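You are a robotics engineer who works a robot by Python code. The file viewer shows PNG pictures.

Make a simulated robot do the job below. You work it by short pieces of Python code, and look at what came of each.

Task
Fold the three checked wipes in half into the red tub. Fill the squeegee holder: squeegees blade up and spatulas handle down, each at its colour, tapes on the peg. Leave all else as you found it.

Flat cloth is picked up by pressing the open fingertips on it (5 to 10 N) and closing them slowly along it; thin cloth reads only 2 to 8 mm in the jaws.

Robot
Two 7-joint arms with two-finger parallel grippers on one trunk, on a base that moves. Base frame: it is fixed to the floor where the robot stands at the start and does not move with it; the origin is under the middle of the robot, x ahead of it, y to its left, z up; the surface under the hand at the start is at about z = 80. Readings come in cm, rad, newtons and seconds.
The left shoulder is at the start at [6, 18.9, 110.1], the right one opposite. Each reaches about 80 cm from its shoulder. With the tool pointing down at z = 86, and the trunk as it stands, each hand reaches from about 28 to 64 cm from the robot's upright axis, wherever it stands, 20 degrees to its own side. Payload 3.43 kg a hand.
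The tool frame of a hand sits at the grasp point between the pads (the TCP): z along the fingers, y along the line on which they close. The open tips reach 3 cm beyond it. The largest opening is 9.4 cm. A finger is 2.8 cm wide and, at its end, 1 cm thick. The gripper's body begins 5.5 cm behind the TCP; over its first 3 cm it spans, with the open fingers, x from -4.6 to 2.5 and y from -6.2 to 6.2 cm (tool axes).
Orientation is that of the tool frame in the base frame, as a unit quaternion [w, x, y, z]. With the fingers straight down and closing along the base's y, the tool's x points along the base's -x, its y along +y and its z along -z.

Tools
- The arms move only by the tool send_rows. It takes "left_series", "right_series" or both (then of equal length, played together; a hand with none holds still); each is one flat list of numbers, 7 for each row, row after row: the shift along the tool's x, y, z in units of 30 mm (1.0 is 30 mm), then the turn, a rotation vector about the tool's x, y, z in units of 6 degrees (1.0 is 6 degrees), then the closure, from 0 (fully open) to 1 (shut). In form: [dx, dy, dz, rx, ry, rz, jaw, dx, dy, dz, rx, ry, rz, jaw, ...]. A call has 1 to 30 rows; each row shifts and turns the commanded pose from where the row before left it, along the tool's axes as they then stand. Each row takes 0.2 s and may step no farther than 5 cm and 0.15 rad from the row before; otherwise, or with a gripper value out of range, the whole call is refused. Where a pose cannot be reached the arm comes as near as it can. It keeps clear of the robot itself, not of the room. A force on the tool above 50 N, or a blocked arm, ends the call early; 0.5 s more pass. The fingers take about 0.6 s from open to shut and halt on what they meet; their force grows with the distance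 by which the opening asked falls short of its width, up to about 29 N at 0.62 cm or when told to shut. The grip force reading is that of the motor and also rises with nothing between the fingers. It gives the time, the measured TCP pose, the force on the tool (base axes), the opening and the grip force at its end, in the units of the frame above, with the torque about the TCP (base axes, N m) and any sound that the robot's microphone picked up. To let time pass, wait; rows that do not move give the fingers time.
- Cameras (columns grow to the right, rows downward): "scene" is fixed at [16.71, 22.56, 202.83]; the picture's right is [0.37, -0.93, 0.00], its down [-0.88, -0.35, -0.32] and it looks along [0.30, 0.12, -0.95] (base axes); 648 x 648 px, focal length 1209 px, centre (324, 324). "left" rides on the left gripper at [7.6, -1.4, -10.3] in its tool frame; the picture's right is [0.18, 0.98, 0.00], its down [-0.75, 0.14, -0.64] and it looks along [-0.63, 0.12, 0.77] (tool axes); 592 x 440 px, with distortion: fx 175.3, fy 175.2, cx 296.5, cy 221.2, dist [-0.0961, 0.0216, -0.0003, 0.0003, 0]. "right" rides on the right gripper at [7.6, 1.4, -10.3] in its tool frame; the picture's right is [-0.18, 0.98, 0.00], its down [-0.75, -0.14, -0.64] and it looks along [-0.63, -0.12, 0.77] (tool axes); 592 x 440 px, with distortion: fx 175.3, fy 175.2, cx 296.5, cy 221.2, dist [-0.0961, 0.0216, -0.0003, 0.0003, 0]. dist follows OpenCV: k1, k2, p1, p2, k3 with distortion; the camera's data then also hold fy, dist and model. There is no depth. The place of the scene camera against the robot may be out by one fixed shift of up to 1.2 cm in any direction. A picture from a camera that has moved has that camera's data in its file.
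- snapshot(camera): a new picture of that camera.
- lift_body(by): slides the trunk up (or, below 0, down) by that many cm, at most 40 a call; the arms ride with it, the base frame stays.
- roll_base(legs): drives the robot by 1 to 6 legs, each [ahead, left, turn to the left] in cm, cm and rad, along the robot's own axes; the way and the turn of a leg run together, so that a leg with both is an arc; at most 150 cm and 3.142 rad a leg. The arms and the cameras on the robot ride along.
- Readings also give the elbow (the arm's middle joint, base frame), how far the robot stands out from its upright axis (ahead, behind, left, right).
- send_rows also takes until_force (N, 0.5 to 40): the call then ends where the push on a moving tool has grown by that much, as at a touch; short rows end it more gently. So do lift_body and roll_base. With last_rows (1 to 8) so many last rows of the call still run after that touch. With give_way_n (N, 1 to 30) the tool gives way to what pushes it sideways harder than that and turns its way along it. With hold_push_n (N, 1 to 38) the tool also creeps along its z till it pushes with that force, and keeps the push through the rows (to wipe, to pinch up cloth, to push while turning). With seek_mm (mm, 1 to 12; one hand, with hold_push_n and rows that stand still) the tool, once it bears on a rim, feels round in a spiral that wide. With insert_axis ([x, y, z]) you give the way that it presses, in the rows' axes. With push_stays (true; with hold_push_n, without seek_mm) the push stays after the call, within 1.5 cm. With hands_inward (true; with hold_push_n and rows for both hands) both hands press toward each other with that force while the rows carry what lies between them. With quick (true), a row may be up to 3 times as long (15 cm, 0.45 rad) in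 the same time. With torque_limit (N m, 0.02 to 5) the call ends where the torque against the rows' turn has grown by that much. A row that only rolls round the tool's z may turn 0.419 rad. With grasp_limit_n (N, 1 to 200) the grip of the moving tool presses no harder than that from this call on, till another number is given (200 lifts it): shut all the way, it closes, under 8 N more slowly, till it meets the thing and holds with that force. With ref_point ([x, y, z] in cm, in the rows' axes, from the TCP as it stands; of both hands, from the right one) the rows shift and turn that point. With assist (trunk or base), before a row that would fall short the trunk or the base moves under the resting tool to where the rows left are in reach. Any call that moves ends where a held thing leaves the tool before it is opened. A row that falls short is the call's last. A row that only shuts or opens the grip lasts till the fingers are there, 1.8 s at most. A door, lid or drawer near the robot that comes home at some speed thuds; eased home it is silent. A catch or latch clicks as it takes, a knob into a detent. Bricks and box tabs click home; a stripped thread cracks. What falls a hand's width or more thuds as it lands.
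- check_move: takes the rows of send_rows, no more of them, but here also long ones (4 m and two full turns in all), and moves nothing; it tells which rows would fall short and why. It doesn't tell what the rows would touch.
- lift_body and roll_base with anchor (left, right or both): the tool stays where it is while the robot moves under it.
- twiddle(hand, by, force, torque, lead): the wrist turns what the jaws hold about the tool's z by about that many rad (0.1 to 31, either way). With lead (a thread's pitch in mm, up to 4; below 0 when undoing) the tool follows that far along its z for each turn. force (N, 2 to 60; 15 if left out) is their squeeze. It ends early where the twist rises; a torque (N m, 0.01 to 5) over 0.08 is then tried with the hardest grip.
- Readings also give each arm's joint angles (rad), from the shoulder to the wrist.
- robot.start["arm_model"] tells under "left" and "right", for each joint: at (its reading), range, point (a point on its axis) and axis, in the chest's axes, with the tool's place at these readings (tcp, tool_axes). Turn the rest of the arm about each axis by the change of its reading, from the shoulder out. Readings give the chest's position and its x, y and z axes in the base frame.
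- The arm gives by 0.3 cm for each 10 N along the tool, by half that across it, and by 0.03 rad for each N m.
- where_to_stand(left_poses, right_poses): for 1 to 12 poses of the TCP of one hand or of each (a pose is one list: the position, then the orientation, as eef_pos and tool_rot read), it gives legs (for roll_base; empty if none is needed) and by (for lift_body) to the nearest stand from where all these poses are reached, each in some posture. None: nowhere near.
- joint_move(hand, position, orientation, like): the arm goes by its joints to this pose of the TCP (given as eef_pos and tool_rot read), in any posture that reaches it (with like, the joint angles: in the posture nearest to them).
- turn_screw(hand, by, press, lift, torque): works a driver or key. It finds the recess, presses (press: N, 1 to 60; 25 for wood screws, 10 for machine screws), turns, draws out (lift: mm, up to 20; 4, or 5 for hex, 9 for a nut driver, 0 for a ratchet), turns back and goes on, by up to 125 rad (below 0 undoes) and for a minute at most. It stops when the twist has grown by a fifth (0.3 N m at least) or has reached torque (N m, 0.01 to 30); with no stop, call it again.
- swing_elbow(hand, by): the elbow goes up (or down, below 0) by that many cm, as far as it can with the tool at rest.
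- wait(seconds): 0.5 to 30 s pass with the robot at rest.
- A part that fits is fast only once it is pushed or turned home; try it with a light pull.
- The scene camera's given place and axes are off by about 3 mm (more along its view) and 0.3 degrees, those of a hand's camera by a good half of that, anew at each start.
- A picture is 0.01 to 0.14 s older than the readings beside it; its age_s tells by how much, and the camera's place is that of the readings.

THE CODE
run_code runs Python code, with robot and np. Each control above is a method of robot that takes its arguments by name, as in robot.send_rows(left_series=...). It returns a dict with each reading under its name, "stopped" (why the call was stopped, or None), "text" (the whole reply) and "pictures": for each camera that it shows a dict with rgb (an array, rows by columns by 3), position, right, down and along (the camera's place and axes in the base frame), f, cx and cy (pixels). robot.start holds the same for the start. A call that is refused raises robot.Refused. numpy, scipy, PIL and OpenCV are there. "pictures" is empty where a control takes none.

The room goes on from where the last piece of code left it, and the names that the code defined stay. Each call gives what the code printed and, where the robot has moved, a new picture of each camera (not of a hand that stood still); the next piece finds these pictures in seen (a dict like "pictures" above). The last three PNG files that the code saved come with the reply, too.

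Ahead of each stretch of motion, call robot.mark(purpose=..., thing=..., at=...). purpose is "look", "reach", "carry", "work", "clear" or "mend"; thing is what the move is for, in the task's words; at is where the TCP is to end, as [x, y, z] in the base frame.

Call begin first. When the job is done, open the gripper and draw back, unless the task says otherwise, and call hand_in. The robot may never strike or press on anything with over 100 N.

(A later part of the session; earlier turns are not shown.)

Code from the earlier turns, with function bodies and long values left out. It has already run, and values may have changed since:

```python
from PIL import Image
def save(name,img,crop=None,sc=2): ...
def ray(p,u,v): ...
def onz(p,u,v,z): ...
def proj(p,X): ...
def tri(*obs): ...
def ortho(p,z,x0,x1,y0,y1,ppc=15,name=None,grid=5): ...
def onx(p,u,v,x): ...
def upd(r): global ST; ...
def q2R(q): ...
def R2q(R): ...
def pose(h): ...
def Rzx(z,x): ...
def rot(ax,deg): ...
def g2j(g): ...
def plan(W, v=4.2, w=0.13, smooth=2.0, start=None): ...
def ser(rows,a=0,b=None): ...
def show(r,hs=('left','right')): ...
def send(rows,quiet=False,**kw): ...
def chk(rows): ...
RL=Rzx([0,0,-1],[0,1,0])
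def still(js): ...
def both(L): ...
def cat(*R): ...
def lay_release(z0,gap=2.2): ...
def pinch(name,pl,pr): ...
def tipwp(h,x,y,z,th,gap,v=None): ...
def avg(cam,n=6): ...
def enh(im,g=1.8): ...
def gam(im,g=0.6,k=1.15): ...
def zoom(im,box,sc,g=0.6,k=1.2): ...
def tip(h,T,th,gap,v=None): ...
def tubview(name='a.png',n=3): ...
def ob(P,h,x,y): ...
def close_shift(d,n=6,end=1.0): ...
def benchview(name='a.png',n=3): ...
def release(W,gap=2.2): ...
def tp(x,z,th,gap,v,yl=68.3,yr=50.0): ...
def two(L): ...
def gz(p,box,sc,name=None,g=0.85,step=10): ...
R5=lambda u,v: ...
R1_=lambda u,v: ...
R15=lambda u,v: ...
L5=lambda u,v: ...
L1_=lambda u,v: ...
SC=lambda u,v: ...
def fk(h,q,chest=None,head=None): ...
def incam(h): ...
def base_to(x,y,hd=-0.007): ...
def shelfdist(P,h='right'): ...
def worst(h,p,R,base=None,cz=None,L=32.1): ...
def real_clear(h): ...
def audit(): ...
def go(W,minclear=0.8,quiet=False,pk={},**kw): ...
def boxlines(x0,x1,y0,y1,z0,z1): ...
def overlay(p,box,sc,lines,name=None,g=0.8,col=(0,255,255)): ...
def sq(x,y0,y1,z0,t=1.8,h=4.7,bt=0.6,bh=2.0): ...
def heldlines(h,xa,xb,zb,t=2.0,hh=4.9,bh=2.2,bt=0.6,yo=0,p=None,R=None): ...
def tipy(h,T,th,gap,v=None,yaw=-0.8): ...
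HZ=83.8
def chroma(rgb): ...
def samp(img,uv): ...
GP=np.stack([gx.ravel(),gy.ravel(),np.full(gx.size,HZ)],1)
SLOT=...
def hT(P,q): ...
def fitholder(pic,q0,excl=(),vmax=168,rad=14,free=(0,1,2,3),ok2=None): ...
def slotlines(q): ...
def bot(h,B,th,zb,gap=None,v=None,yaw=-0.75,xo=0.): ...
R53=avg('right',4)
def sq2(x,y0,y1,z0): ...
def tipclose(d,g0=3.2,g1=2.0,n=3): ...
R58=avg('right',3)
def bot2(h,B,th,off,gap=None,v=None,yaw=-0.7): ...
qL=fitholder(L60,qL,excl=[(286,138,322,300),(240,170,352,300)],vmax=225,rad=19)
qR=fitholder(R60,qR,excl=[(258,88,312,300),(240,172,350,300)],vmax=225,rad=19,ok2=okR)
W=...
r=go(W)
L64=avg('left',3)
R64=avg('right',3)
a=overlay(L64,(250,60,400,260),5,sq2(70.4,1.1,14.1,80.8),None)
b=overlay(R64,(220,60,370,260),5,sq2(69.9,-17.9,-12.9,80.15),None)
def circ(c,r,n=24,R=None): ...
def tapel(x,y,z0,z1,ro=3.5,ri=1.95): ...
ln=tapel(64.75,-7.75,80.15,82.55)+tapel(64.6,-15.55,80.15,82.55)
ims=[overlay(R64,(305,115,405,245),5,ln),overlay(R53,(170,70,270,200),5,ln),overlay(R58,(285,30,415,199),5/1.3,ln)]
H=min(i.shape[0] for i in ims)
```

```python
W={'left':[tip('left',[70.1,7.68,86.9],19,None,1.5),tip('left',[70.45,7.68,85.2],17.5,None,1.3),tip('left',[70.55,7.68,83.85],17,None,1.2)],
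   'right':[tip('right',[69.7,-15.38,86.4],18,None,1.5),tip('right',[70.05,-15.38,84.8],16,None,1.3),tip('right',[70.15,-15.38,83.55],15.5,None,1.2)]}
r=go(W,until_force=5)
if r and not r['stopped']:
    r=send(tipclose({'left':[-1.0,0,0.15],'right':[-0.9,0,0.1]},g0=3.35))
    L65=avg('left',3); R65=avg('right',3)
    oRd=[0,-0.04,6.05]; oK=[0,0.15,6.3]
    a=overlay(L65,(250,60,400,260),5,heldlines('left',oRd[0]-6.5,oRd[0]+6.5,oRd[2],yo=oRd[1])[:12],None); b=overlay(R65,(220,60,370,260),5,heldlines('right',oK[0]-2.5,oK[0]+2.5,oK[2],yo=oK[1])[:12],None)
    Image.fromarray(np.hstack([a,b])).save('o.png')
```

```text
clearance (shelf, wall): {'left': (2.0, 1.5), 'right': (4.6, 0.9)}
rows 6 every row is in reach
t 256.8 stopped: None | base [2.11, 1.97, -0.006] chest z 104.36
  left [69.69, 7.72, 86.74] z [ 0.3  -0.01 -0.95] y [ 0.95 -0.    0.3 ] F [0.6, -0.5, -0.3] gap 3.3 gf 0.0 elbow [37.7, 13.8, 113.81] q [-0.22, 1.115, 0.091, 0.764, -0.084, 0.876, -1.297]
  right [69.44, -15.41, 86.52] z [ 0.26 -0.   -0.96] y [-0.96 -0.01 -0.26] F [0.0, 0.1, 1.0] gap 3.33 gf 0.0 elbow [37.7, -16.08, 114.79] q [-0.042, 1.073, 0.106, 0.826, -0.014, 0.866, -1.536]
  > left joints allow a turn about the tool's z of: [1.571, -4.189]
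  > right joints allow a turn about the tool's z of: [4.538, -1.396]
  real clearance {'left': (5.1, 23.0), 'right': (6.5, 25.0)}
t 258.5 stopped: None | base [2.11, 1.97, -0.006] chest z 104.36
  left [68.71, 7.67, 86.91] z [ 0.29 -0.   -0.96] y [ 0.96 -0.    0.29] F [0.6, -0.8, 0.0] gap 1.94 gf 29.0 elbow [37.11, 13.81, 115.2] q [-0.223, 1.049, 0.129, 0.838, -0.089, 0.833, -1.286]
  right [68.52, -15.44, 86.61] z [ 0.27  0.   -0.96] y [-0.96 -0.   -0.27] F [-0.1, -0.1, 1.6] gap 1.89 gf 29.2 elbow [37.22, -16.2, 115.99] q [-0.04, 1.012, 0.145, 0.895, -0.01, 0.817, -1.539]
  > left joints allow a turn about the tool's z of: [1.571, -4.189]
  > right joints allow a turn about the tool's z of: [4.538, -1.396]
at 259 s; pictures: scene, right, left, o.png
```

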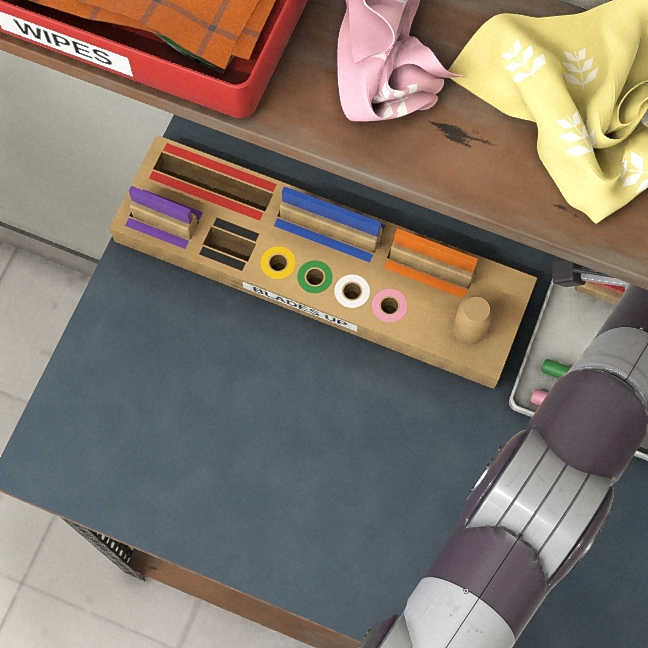

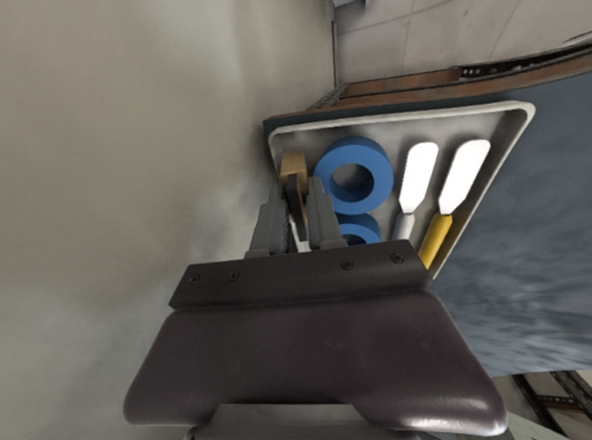

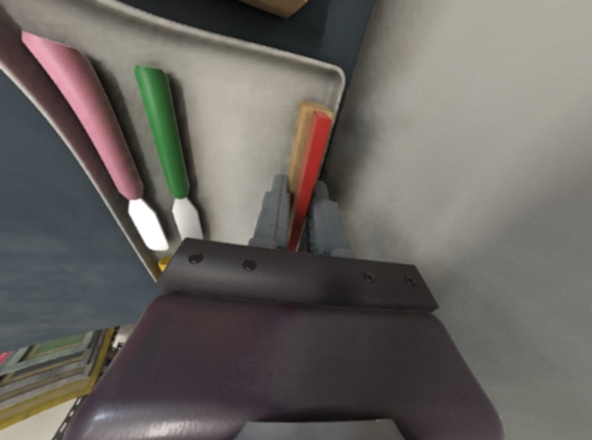

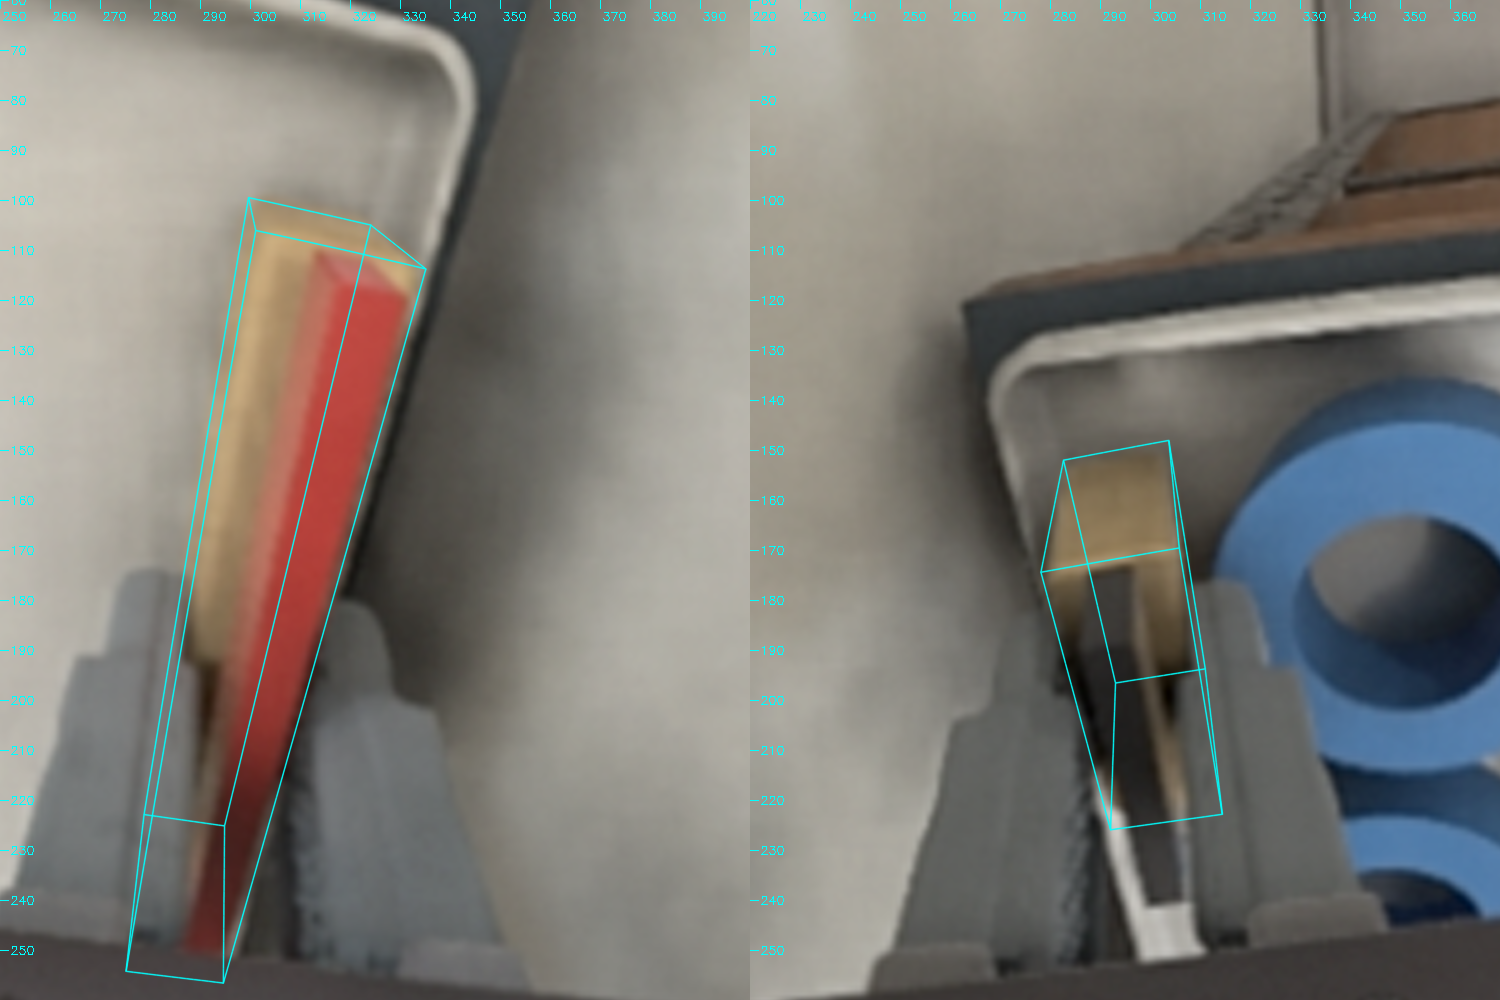

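```python
robot.mark(purpose='carry',thing='red and black squeegees',at=[52,54.4,95.3])
W={'left':[tip('left',[69.4,7.7,86.2],18,None,1.6),tip('left',[66,8.2,88.5],20,None,2.8),tip('left',[53,10.2,92.5],22,None)],
   'right':[tip('right',[69.2,-15.4,86.6],16.5,None,1.6),tip('right',[66,-14.5,88.3],17,None,2.8),tip('right',[53,-7,89.5],13,None)]}
r=go(W,quiet=True)
if r and not r['stopped']:
    r=base_to(2.25,46.0); show(r)
    L66=avg('left',3); R66=avg('right',3)
    Image.fromarray(np.hstack([gz(L66,(150,0,450,270),3),gz(R66,(150,0,450,270),3)])).save('o.png')
```

```text
clearance (shelf, wall): {'left': (2.4, 2.5), 'right': (2.9, 1.8)}
rows 9 every row is in reach
t 263.8 stopped: None | base [2.53, 45.45, -0.019] chest z 104.36
t 263.8 stopped: None | base [2.53, 45.45, -0.019] chest z 104.36
  left [52.42, 53.58, 95.3] z [ 0.37  0.   -0.93] y [ 0.93 -0.01  0.37] F [0.5, -0.4, -1.5] gap 1.94 gf 29.3 elbow [23.6, 59.89, 130.61] q [-0.276, 0.201, 0.442, 1.689, -0.244, 0.459, -1.084]
  right [52.75, 36.48, 92.39] z [ 0.23 -0.   -0.97] y [-0.97  0.   -0.23] F [-0.1, -0.2, 0.5] gap 1.89 gf 29.6 elbow [26.5, 31.2, 128.5] q [-0.26, 0.358, 0.393, 1.578, -0.103, 0.595, -1.243]
at 264 s; pictures: scene, right, left, o.png
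```

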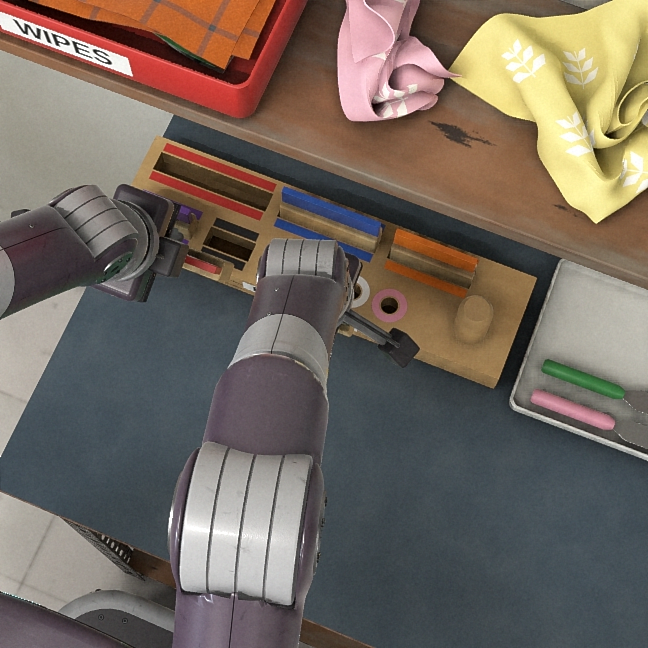

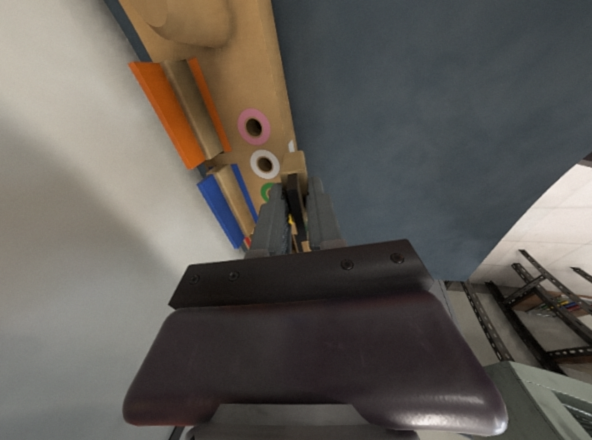

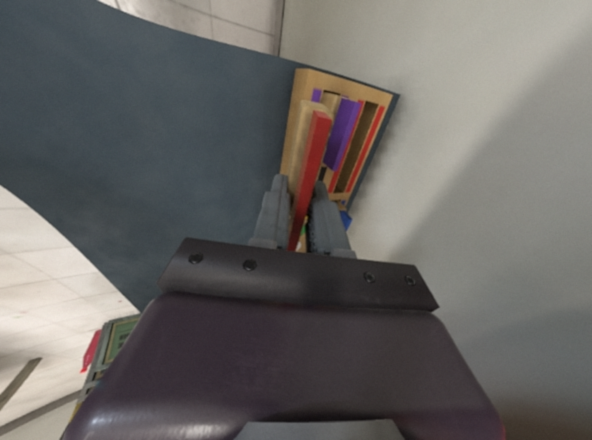

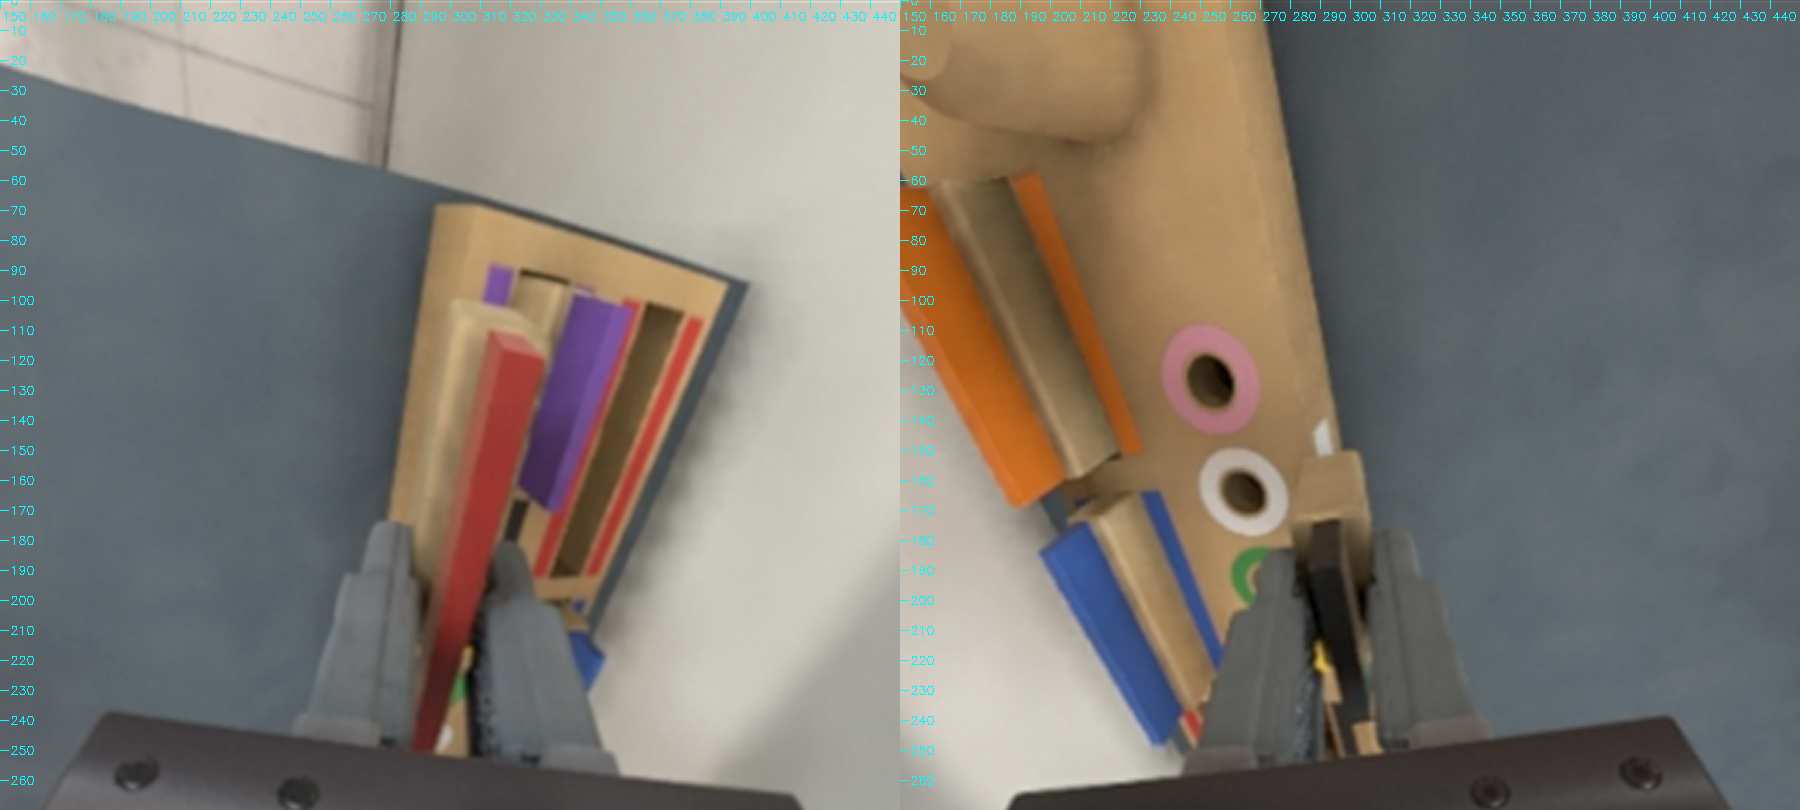

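```python
overlay(L66,(280,60,410,230),6,slotlines(qL)[:20]+sq2(59.3,54,61,81.53),'o2.png')
robot.mark(purpose='carry',thing='red squeegee',at=[63.8,54.3,91.3])
W={'left':[bot2('left',[61.5,54.2,90.0],29,oRd,None,3.0),bot2('left',[64.2,54.3,88.2],25,oRd,None,2.2),bot2('left',[65.34,54.32,85.5],15,oRd,None,1.6)]}
r=go(W)
if r:
    L67=avg('left',3)
    okP=~((GP[:,1]>53.5)&(GP[:,0]<60.4)&(GP[:,0]>56))
    gz(L67,(190,50,400,260),4.5,'o.png')
```

```text
clearance (shelf, wall): {'left': (1.4, 7.1)}
rows 8 every row is in reach
t 265.8 stopped: None | base [2.53, 45.46, -0.021] chest z 104.37
  left [63.77, 54.33, 91.35] z [ 0.26 -0.   -0.97] y [ 0.97 -0.01  0.26] F [0.6, -0.5, -1.7] gap 1.94 gf 29.1 elbow [33.82, 59.31, 122.49] q [-0.183, 0.724, 0.241, 1.155, -0.07, 0.764, -1.342]
  > left joints allow a turn about the tool's z of: [1.571, -4.189]
  real clearance {'left': (1.6, 31.5)}
at 266 s; pictures: scene, left, o2.png, o.png
```

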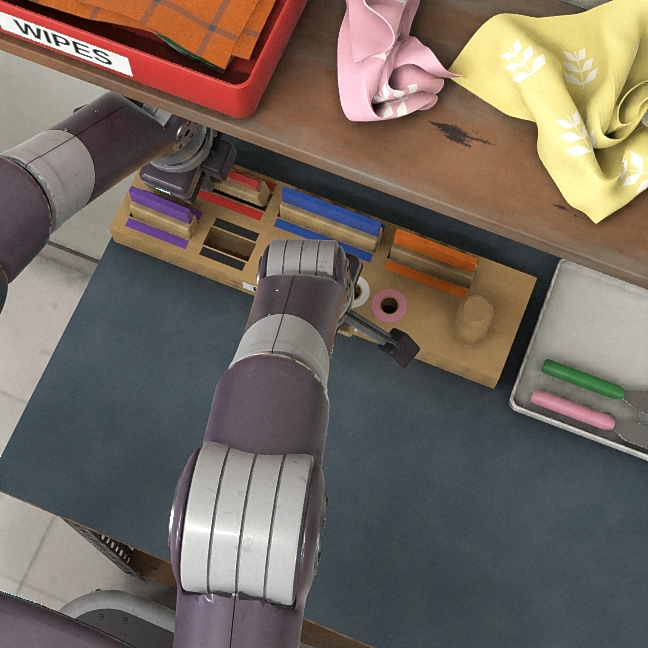

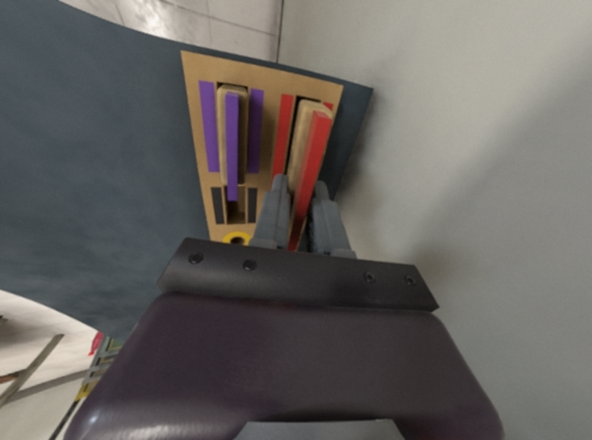

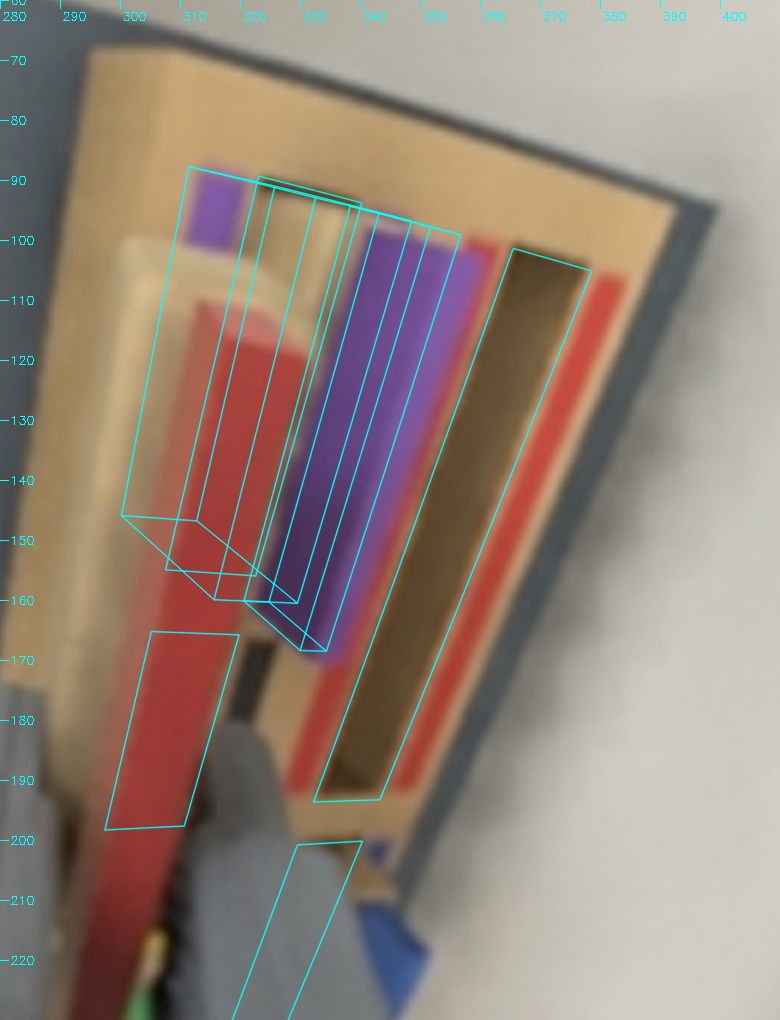

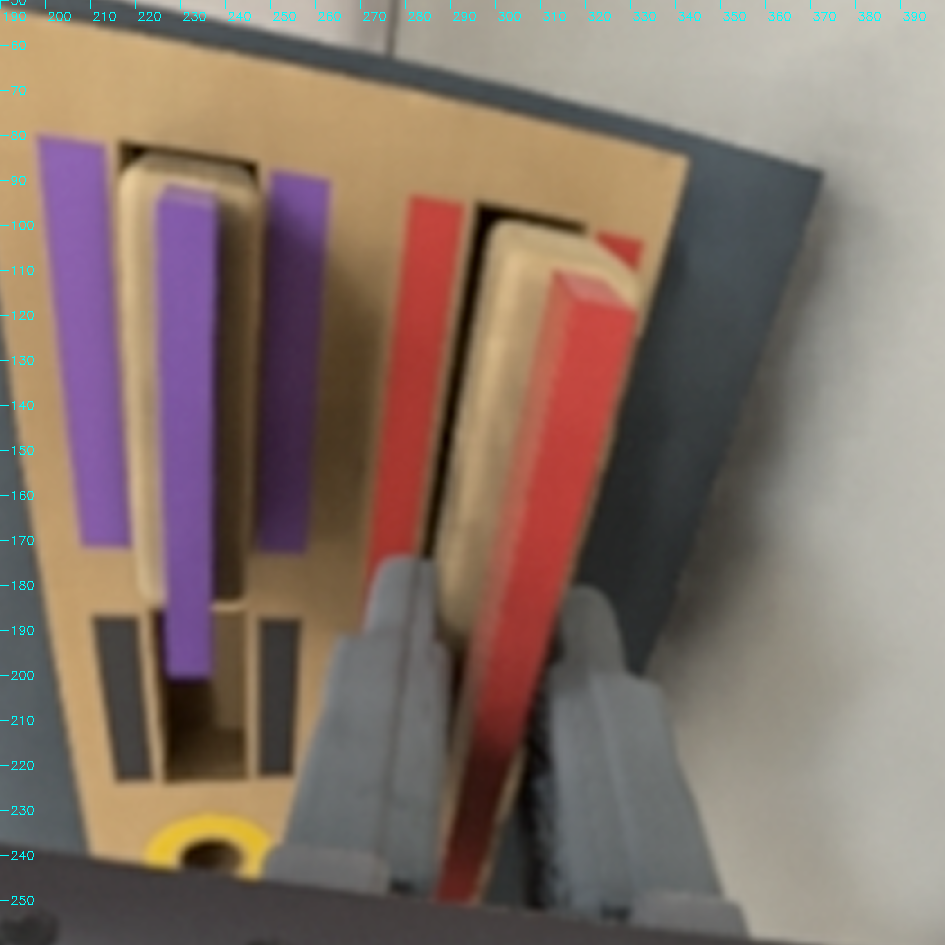

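```python
qL=fitholder(L67,qL,excl=[(216,82,248,203),(292,97,321,300),(286,130,330,300),(292,106,335,300),(255,170,352,300)],vmax=228,rad=19)
p,R=pose('left'); print(hT([*SLOT['red'][:2],HZ],qL),p+R.apply(oRd))
overlay(L67,(190,60,360,240),6,slotlines(qL)[:20]+heldlines('left',oRd[0]-6.5,oRd[0]+6.5,oRd[2],yo=oRd[1])[:12],'o.png');
```

```text
holder fit [ 0.25 -0.23  0.75 -0.04] ncc 0.988 n 4426
[[65.31 54.37 84.55]] [65.28 54.31 85.49]
at 266 s; pictures: o.png
```

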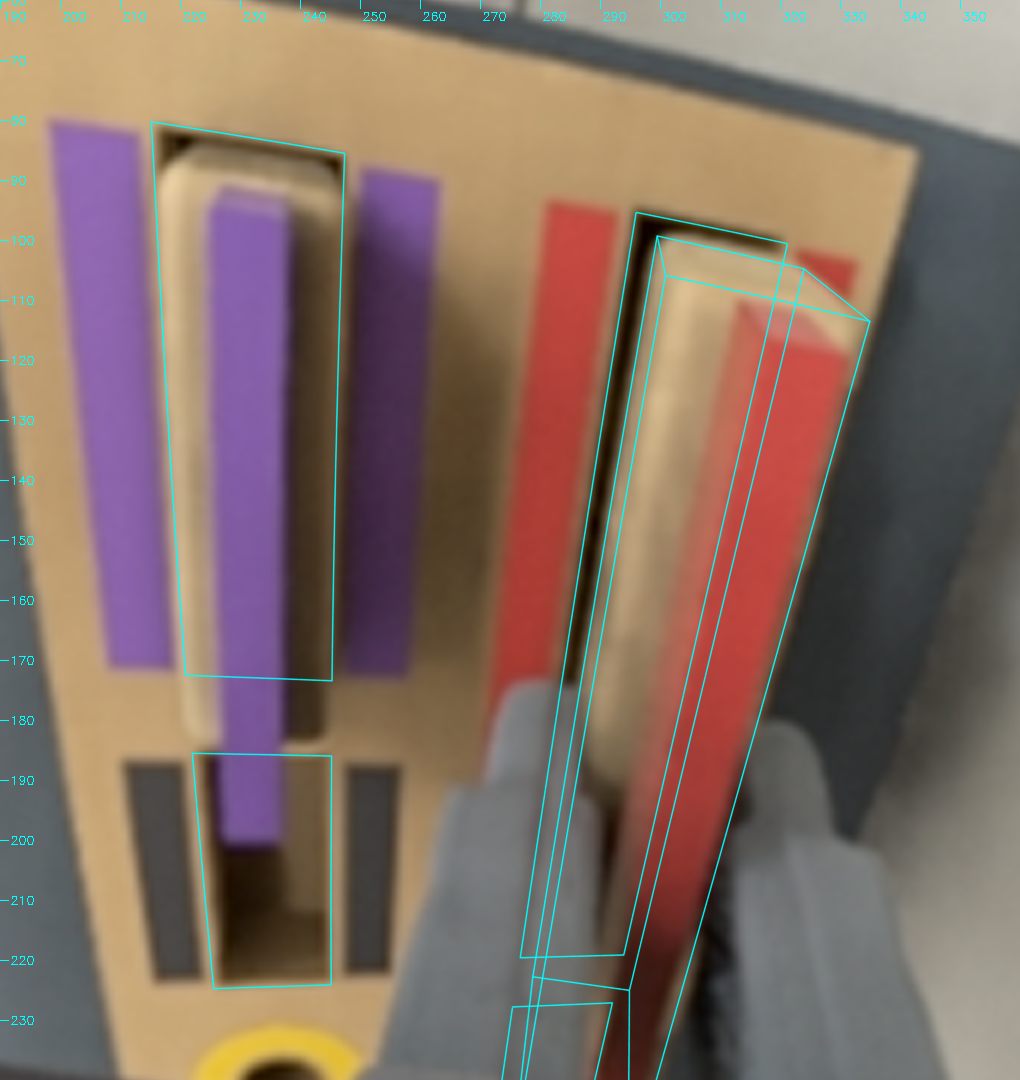

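```python
W={'left':[bot2('left',[65.31,54.31,84.8],12.5,oRd,None,0.8),bot2('left',[65.35,54.31,83.9],9.5,oRd,None,0.7),bot2('left',[65.42,54.31,82.6],7.5,oRd,None,0.7)]}
r=go(W,until_force=4,pk=dict(smooth=1.5))
L68=avg('left',2); gz(L68,(190,50,400,260),4,'o.png')
p,R=pose('left'); print(p+R.apply(oRd))
```

```text
clearance (shelf, wall): {'left': (1.4, 5.4)}
rows 6 every row is in reach
t 267.6 stopped: None | base [2.53, 45.46, -0.021] chest z 104.37
  left [64.69, 54.34, 88.62] z [ 0.14 -0.   -0.99] y [ 0.99 -0.01  0.14] F [0.6, -0.1, -1.3] gap 1.94 gf 29.0 elbow [36.5, 59.12, 118.6] q [-0.171, 0.913, 0.164, 0.976, -0.03, 0.951, -1.379]
  > left joints allow a turn about the tool's z of: [1.571, -4.363]
  real clearance {'left': (2.5, 27.7)}
[65.47 54.34 82.62]
at 268 s; pictures: scene, left, o.png
```

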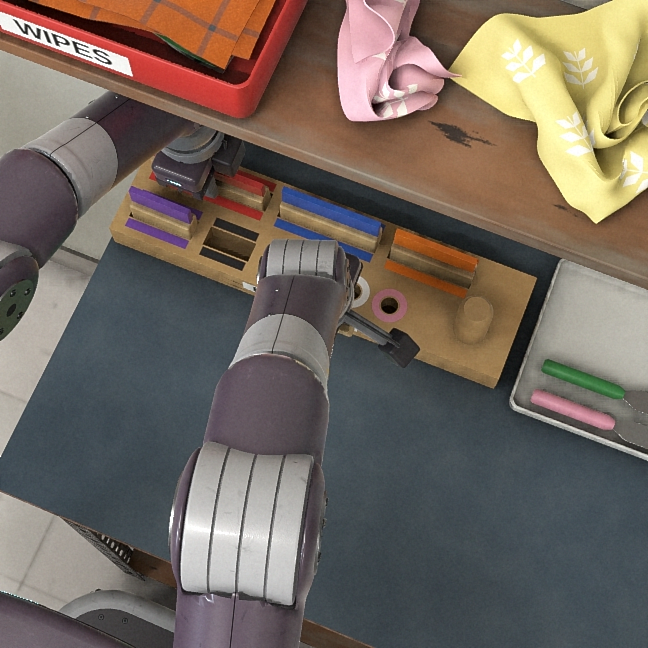

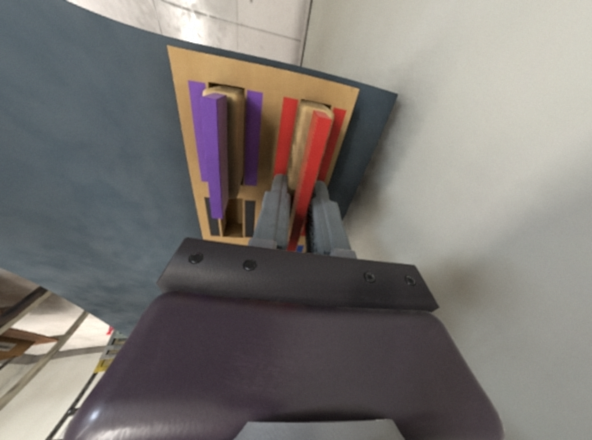

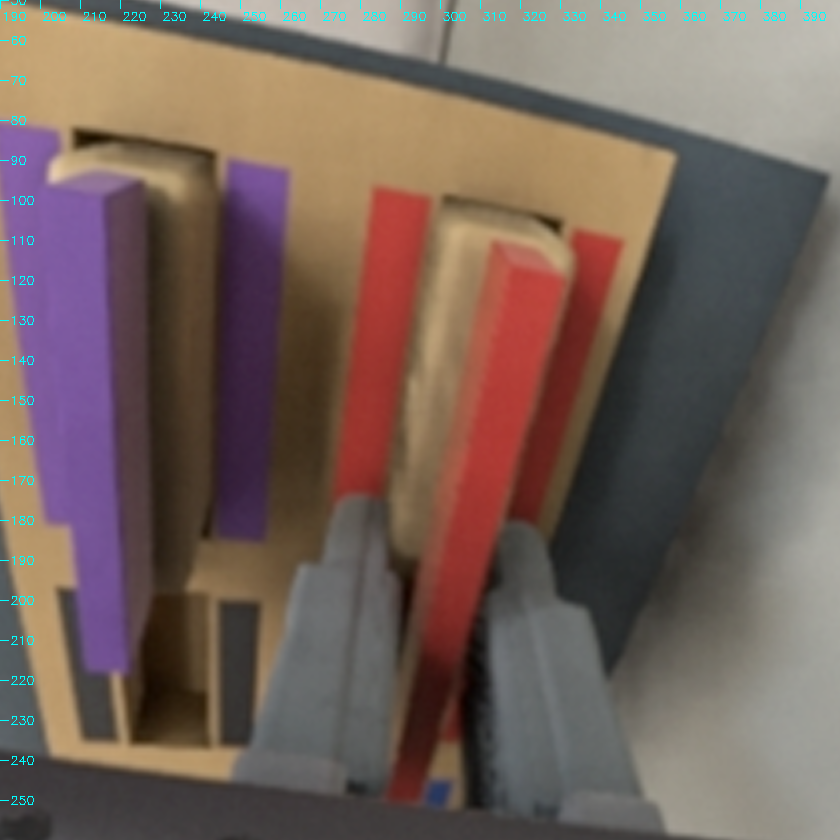

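```python
RB=RL  # camera on the +y (handle) side
def pickR(al,ft=0): return rot('y',-ft)*rot('x',al)*RB
def insR(al,psi,ft=0): return rot('z',90+psi)*rot('x',-90)*pickR(al)
print(pickR(25).as_matrix().round(2),insR(25,0).as_matrix().round(2))
for yb in (8,12,16,20):
  for cz in (104,112,120):
    o=[]
    for al in (20,):
        R=pickR(al)
        for T in([58.8,-8,80.9],[55.5,-8,80.9],[59,9,80.9]):
            w=worst('right',np.array(T)-3*R.apply([0,0,1]),R,base=[2.3,yb,0],cz=cz); o.append((w[0],w[2],w[3]))
        for y,psi in((44.5,30),(44.5,15)):
            R=insR(al+5,psi); w=worst('right',np.array([58.8,y,88])-2.2*R.apply([0,0,1]),R,base=[2.3,yb,0],cz=cz); o.append((w[0],w[2]))
    print(yb,cz,o)
```

```text
[[ 0.    1.    0.  ]
 [ 0.91  0.    0.42]
 [ 0.42  0.   -0.91]] [[-0.42  0.    0.91]
 [ 0.    1.   -0.  ]
 [-0.91  0.   -0.42]]
8 104 [(50.8, 52.4, 7.0), (47.5, 46.7, 7.7), (52.1, 48.6, 5.6), (56.1, 22.9), (59.0, 40.4)]
8 112 [(51.6, 45.9, 5.5), (48.3, 39.8, 6.2), (52.8, 42.5, 3.8), (57.5, 23.9), (60.4, 40.1)]
8 120 [(53.5, 42.5, 4.8), (50.4, 35.8, 5.3), (54.8, 39.6, 2.9), (60.0, 21.8), (62.8, 38.9)]
12 104 [(51.3, 54.8, 6.7), (48.1, 49.1, 7.5), (51.3, 48.6, 5.3), (52.9, 25.6), (55.7, 37.0)]
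12 112 [(52.1, 48.4, 5.2), (48.9, 42.2, 6.0), (52.1, 42.3, 3.4), (54.5, 28.7), (57.2, 37.4)]
12 120 [(54.1, 45.1, 4.5), (51.0, 38.2, 5.1), (54.1, 39.2, 2.4), (57.1, 28.3), (59.7, 36.9)]
16 104 [(52.2, 57.9, 6.6), (49.0, 52.1, 7.4), (50.9, 49.2, 5.1), (49.9, 29.4), (52.4, 37.1)]
16 112 [(53.0, 51.6, 5.1), (49.8, 45.2, 5.9), (51.6, 42.8, 3.2), (51.5, 34.0), (54.0, 38.8)]
16 120 [(54.9, 48.6, 4.4), (51.9, 41.3, 5.0), (53.6, 39.5, 2.1), (54.3, 35.3), (56.7, 38.8)]
20 104 [(53.3, 61.6, 6.8), (50.2, 55.6, 7.4), (50.7, 50.4, 5.0), (47.0, 33.5), (49.3, 38.4)]
20 112 [(54.1, 55.5, 5.3), (51.0, 48.8, 6.0), (51.5, 44.0, 3.1), (48.7, 39.1), (50.9, 41.5)]
20 120 [(56.0, 53.0, 4.6), (53.0, 45.2, 5.2), (53.5, 40.6, 2.0), (51.6, 41.5), (53.8, 42.5)]
at 268 s; pictures: none, as the robot has not moved
```

```python
robot.mark(purpose='clear',thing='red squeegee',at=[46,66,96.8])
r=send({'left':still([g2j(3.3)]*3)},quiet=True)
robot.mark(purpose='carry',thing='black squeegee',at=[57.9,50.1,90.8])
pR,RRn=pose('right')
W={'left':[tipy('left',[65.05,54.4,87.4],14,3.3,1.6),tipy('left',[64.7,55.3,90.0],24,3.3,1.8),tipy('left',[61.5,59.5,91.4],27,3.3,3),tipy('left',[47,66.5,94],18,3.3)],
   'right':[(pR,RRn,None),(pR,RRn,None),bot2('right',[54.5,39,86.0],12,oK,None,3),bot2('right',[58.79,50.15,84.6],9,oK,None,3)]}
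r=go(W)
if r:
    R69=avg('right',3); gz(R69,(190,40,400,260),4.5,'o.png')
```

```text
clearance (shelf, wall): {'left': (1.8, 5.6), 'right': (2.9, 11.5)}
rows 11 every row is in reach
t 271.4 stopped: None | base [2.53, 45.46, -0.021] chest z 104.37
  left [46.11, 66.57, 96.78] z [ 0.31 -0.01 -0.95] y [ 0.95 -0.01  0.31] F [0.7, -0.6, -0.5] gap 3.33 gf 0.1 elbow [18.09, 65.1, 133.29] q [0.089, -0.024, 0.452, 1.936, 0.061, 0.463, -1.707]
  right [57.95, 50.21, 90.84] z [ 0.16  0.   -0.99] y [-0.99  0.02 -0.16] F [-0.2, 0.0, 0.8] gap 1.89 gf 28.8 elbow [31.9, 38.61, 121.2] q [-0.485, 0.796, 0.201, 1.077, -0.087, 0.925, -1.038]
  > left joints allow a turn about the tool's z of: [1.222, -4.712]
  > right joints allow a turn about the tool's z of: [4.014, -1.92]
  real clearance {'left': (12.0, 45.5), 'right': (3.0, 28.8)}
at 271 s; pictures: scene, right, left, o.png
```

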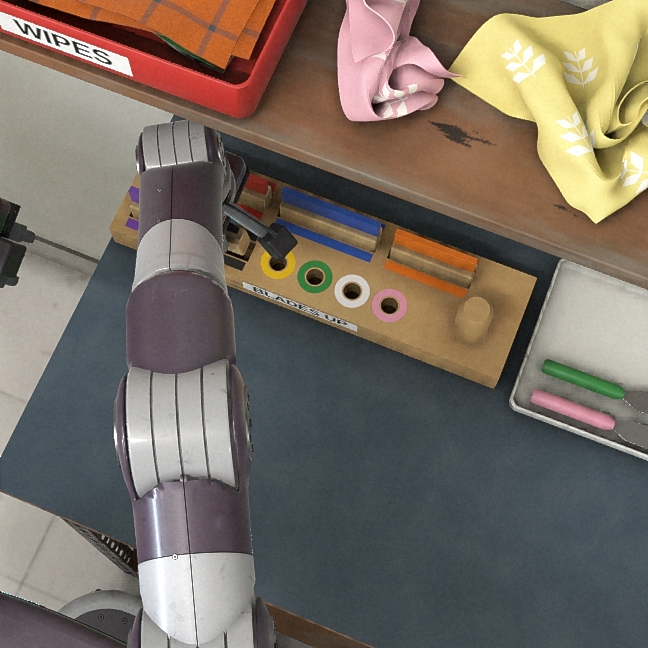

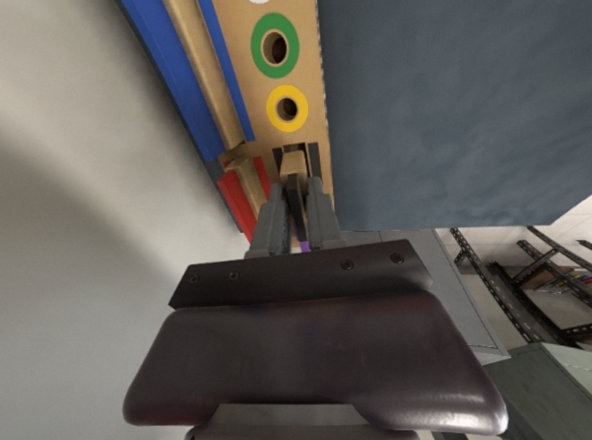

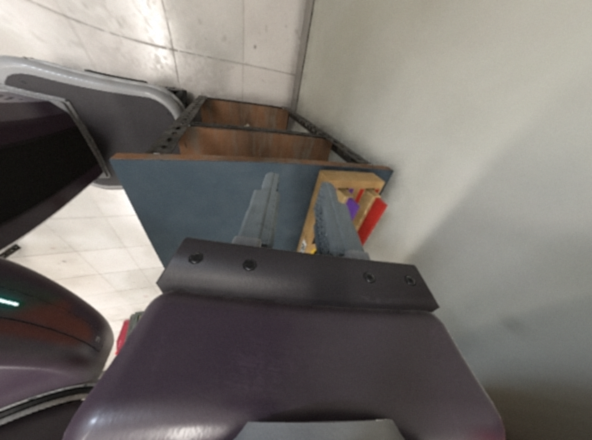

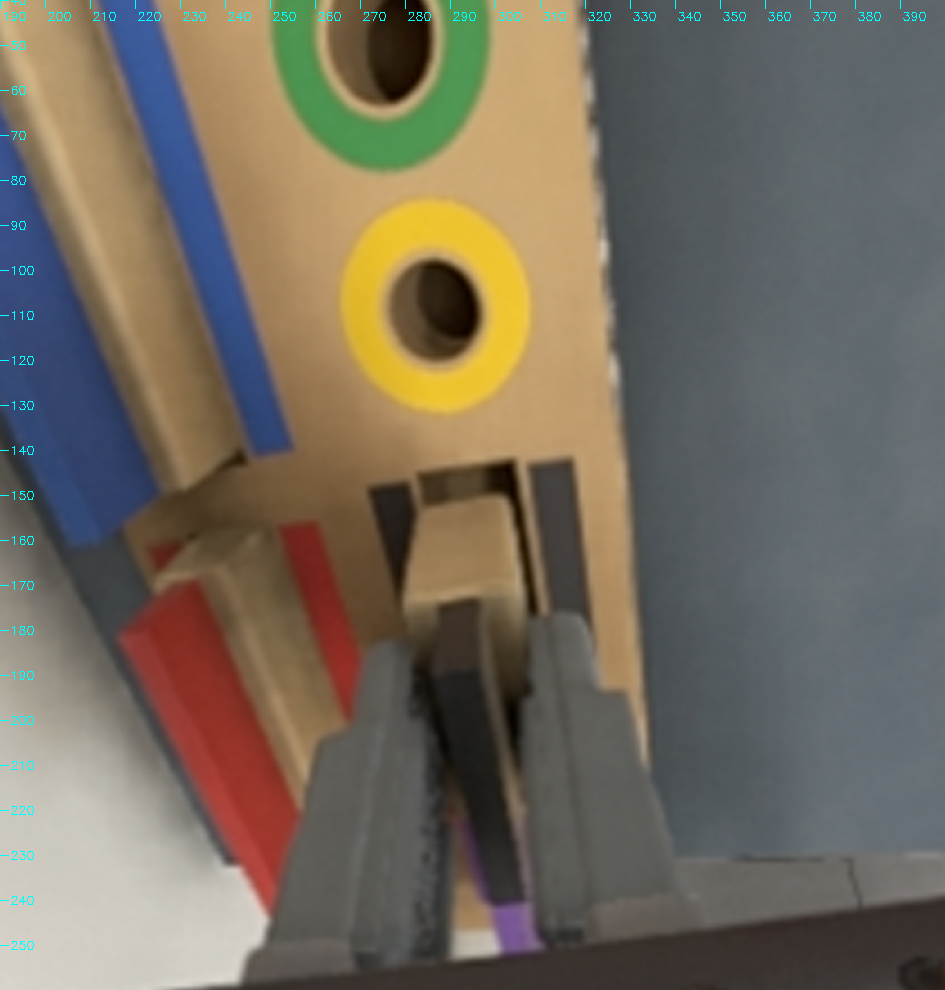

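```python
okF=GP[:,0]<63.7
qR=fitholder(R69,qR,excl=[(279,148,308,300),(255,174,345,300)],vmax=225,rad=19,ok2=okF)
p,R=pose('right'); print(hT([*SLOT['black'][:2],HZ],qR),p+R.apply(oK))
overlay(R69,(240,70,350,230),7,slotlines(qR)+heldlines('right',oK[0]-2.5,oK[0]+2.5,oK[2],yo=oK[1]),'o.png');
```

```text
holder fit [-0.08 -0.08 -0.11  0.15] ncc 0.995 n 6242
[[58.8  50.01 83.69]] [58.81 50.23 84.6 ]
at 271 s; pictures: o.png
```

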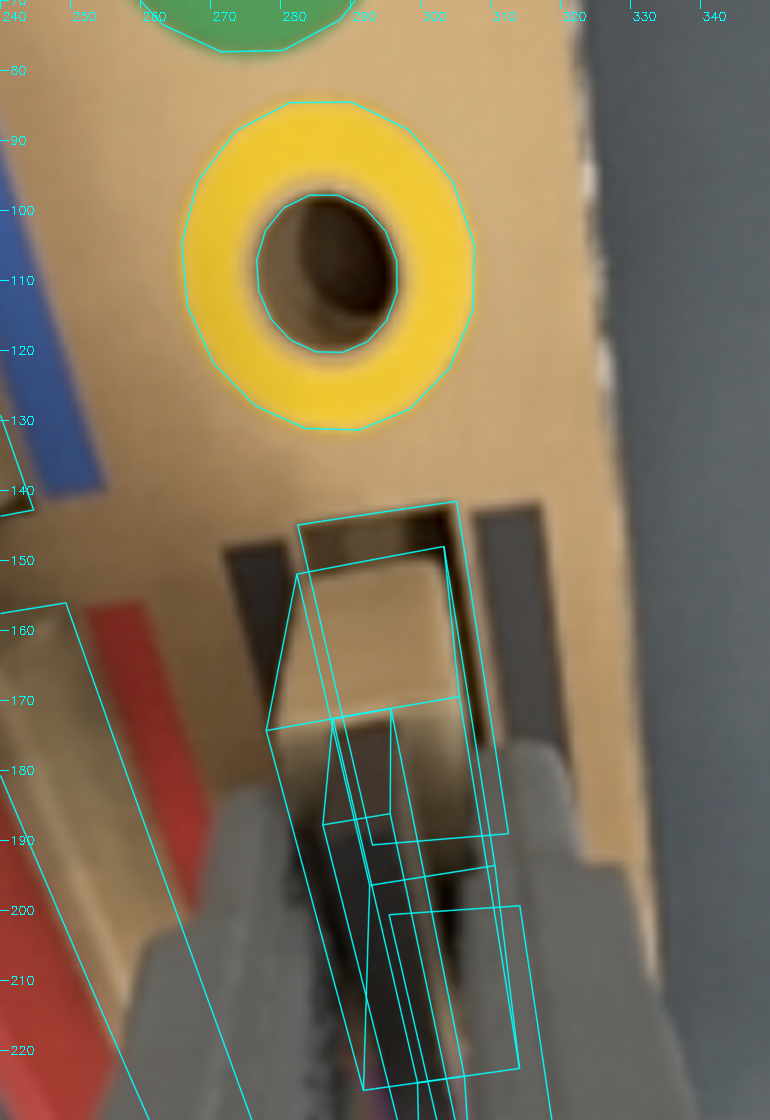

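```python
W={'right':[bot2('right',[58.79,50.0,84.0],8.5,oK,None,0.6),bot2('right',[58.82,50.0,83.0],7,oK,None,0.7),bot2('right',[58.88,50.0,81.5],6,oK,None,0.7)]}
r=go(W,until_force=4,pk=dict(smooth=1.5))
R70=avg('right',2); gz(R70,(190,40,400,260),4,'o.png')
p,R=pose('right'); print(p+R.apply(oK))
```

```text
clearance (shelf, wall): {'right': (3.0, 10.8)}
rows 7 every row is in reach
t 272.7 stopped: stopped in row 4 (right hand): the force on the tool changed by as much as was asked; the commanded pose now lies on the row's line, as far along as the tool got | base [2.53, 45.46, -0.021] chest z 104.37
  right [58.02, 50.05, 90.05] z [ 0.13 -0.01 -0.99] y [-0.99  0.01 -0.13] F [-0.1, 0.0, 0.4] gap 1.89 gf 28.5 elbow [32.41, 38.7, 120.4] q [-0.482, 0.831, 0.192, 1.049, -0.08, 0.953, -1.056]
  > right joints allow a turn about the tool's z of: [4.014, -1.92]
  > stopped in row 4 (right hand): the force on the tool changed by as much as was asked; the commanded pose now lies on the row's line, as far along as the tool got
  real clearance {'right': (3.4, 28.7)}
[58.71 50.01 83.79]
at 273 s; pictures: scene, right, o.png
```

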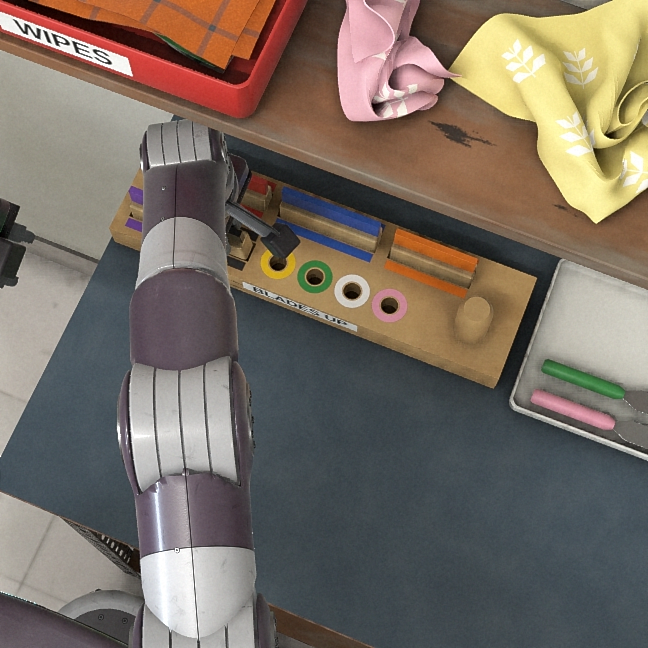

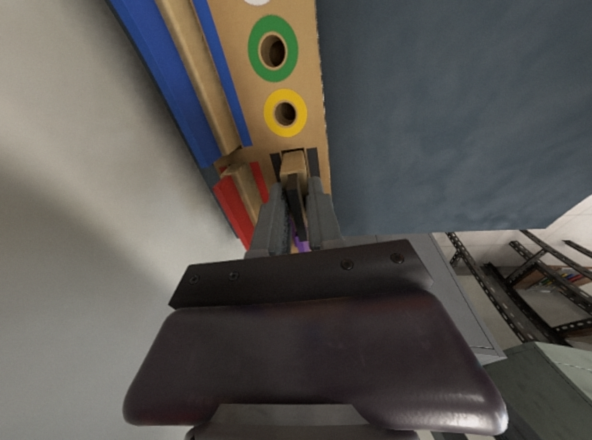

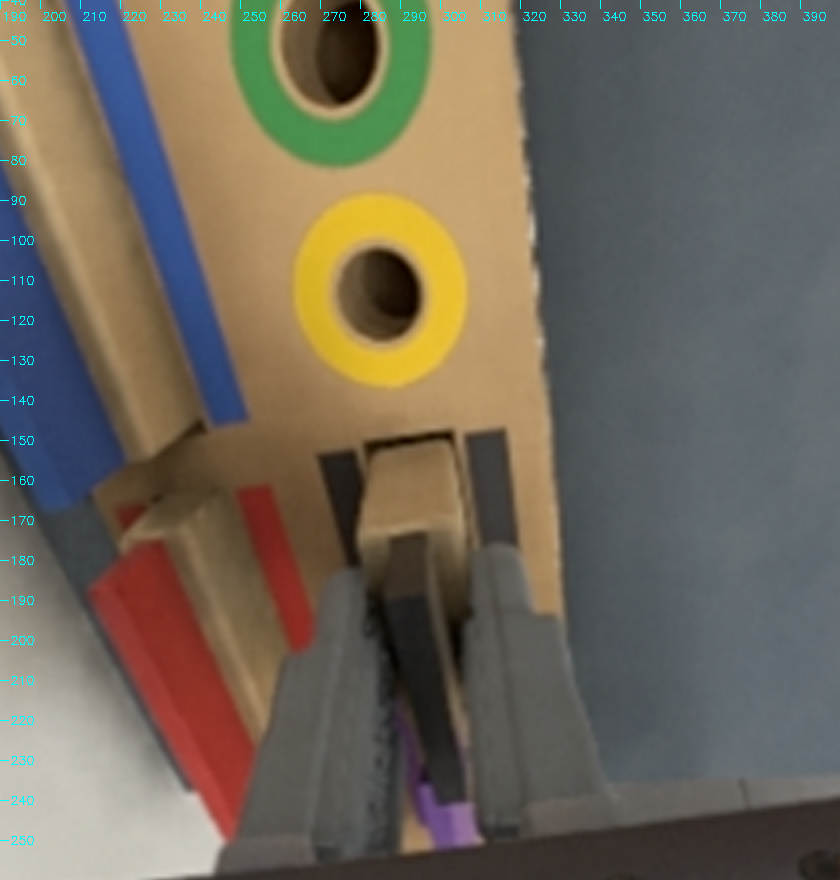

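```python
R70=avg('right',5)
qR=fitholder(R70,qR,excl=[(279,150,308,300),(255,174,345,300)],vmax=225,rad=19,ok2=okF)
p,R=pose('right'); print(hT([*SLOT['black'][:2],HZ],qR),p+R.apply(oK))
a=overlay(R70,(265,135,325,255),8,slotlines(qR)[:20]+heldlines('right',oK[0]-2.5,oK[0]+2.5,oK[2],yo=oK[1],bh=2.3),None)
Image.fromarray(np.hstack([gz(R69,(265,135,325,255),8,None,0.7),gz(R70,(265,135,325,255),8,None,0.7),a])).save('o.png')
```

```text
holder fit [-0.07 -0.06 -0.12  0.11] ncc 0.994 n 6066
[[58.81 50.03 83.68]] [58.71 50.01 83.79]
at 273 s; pictures: o.png
```

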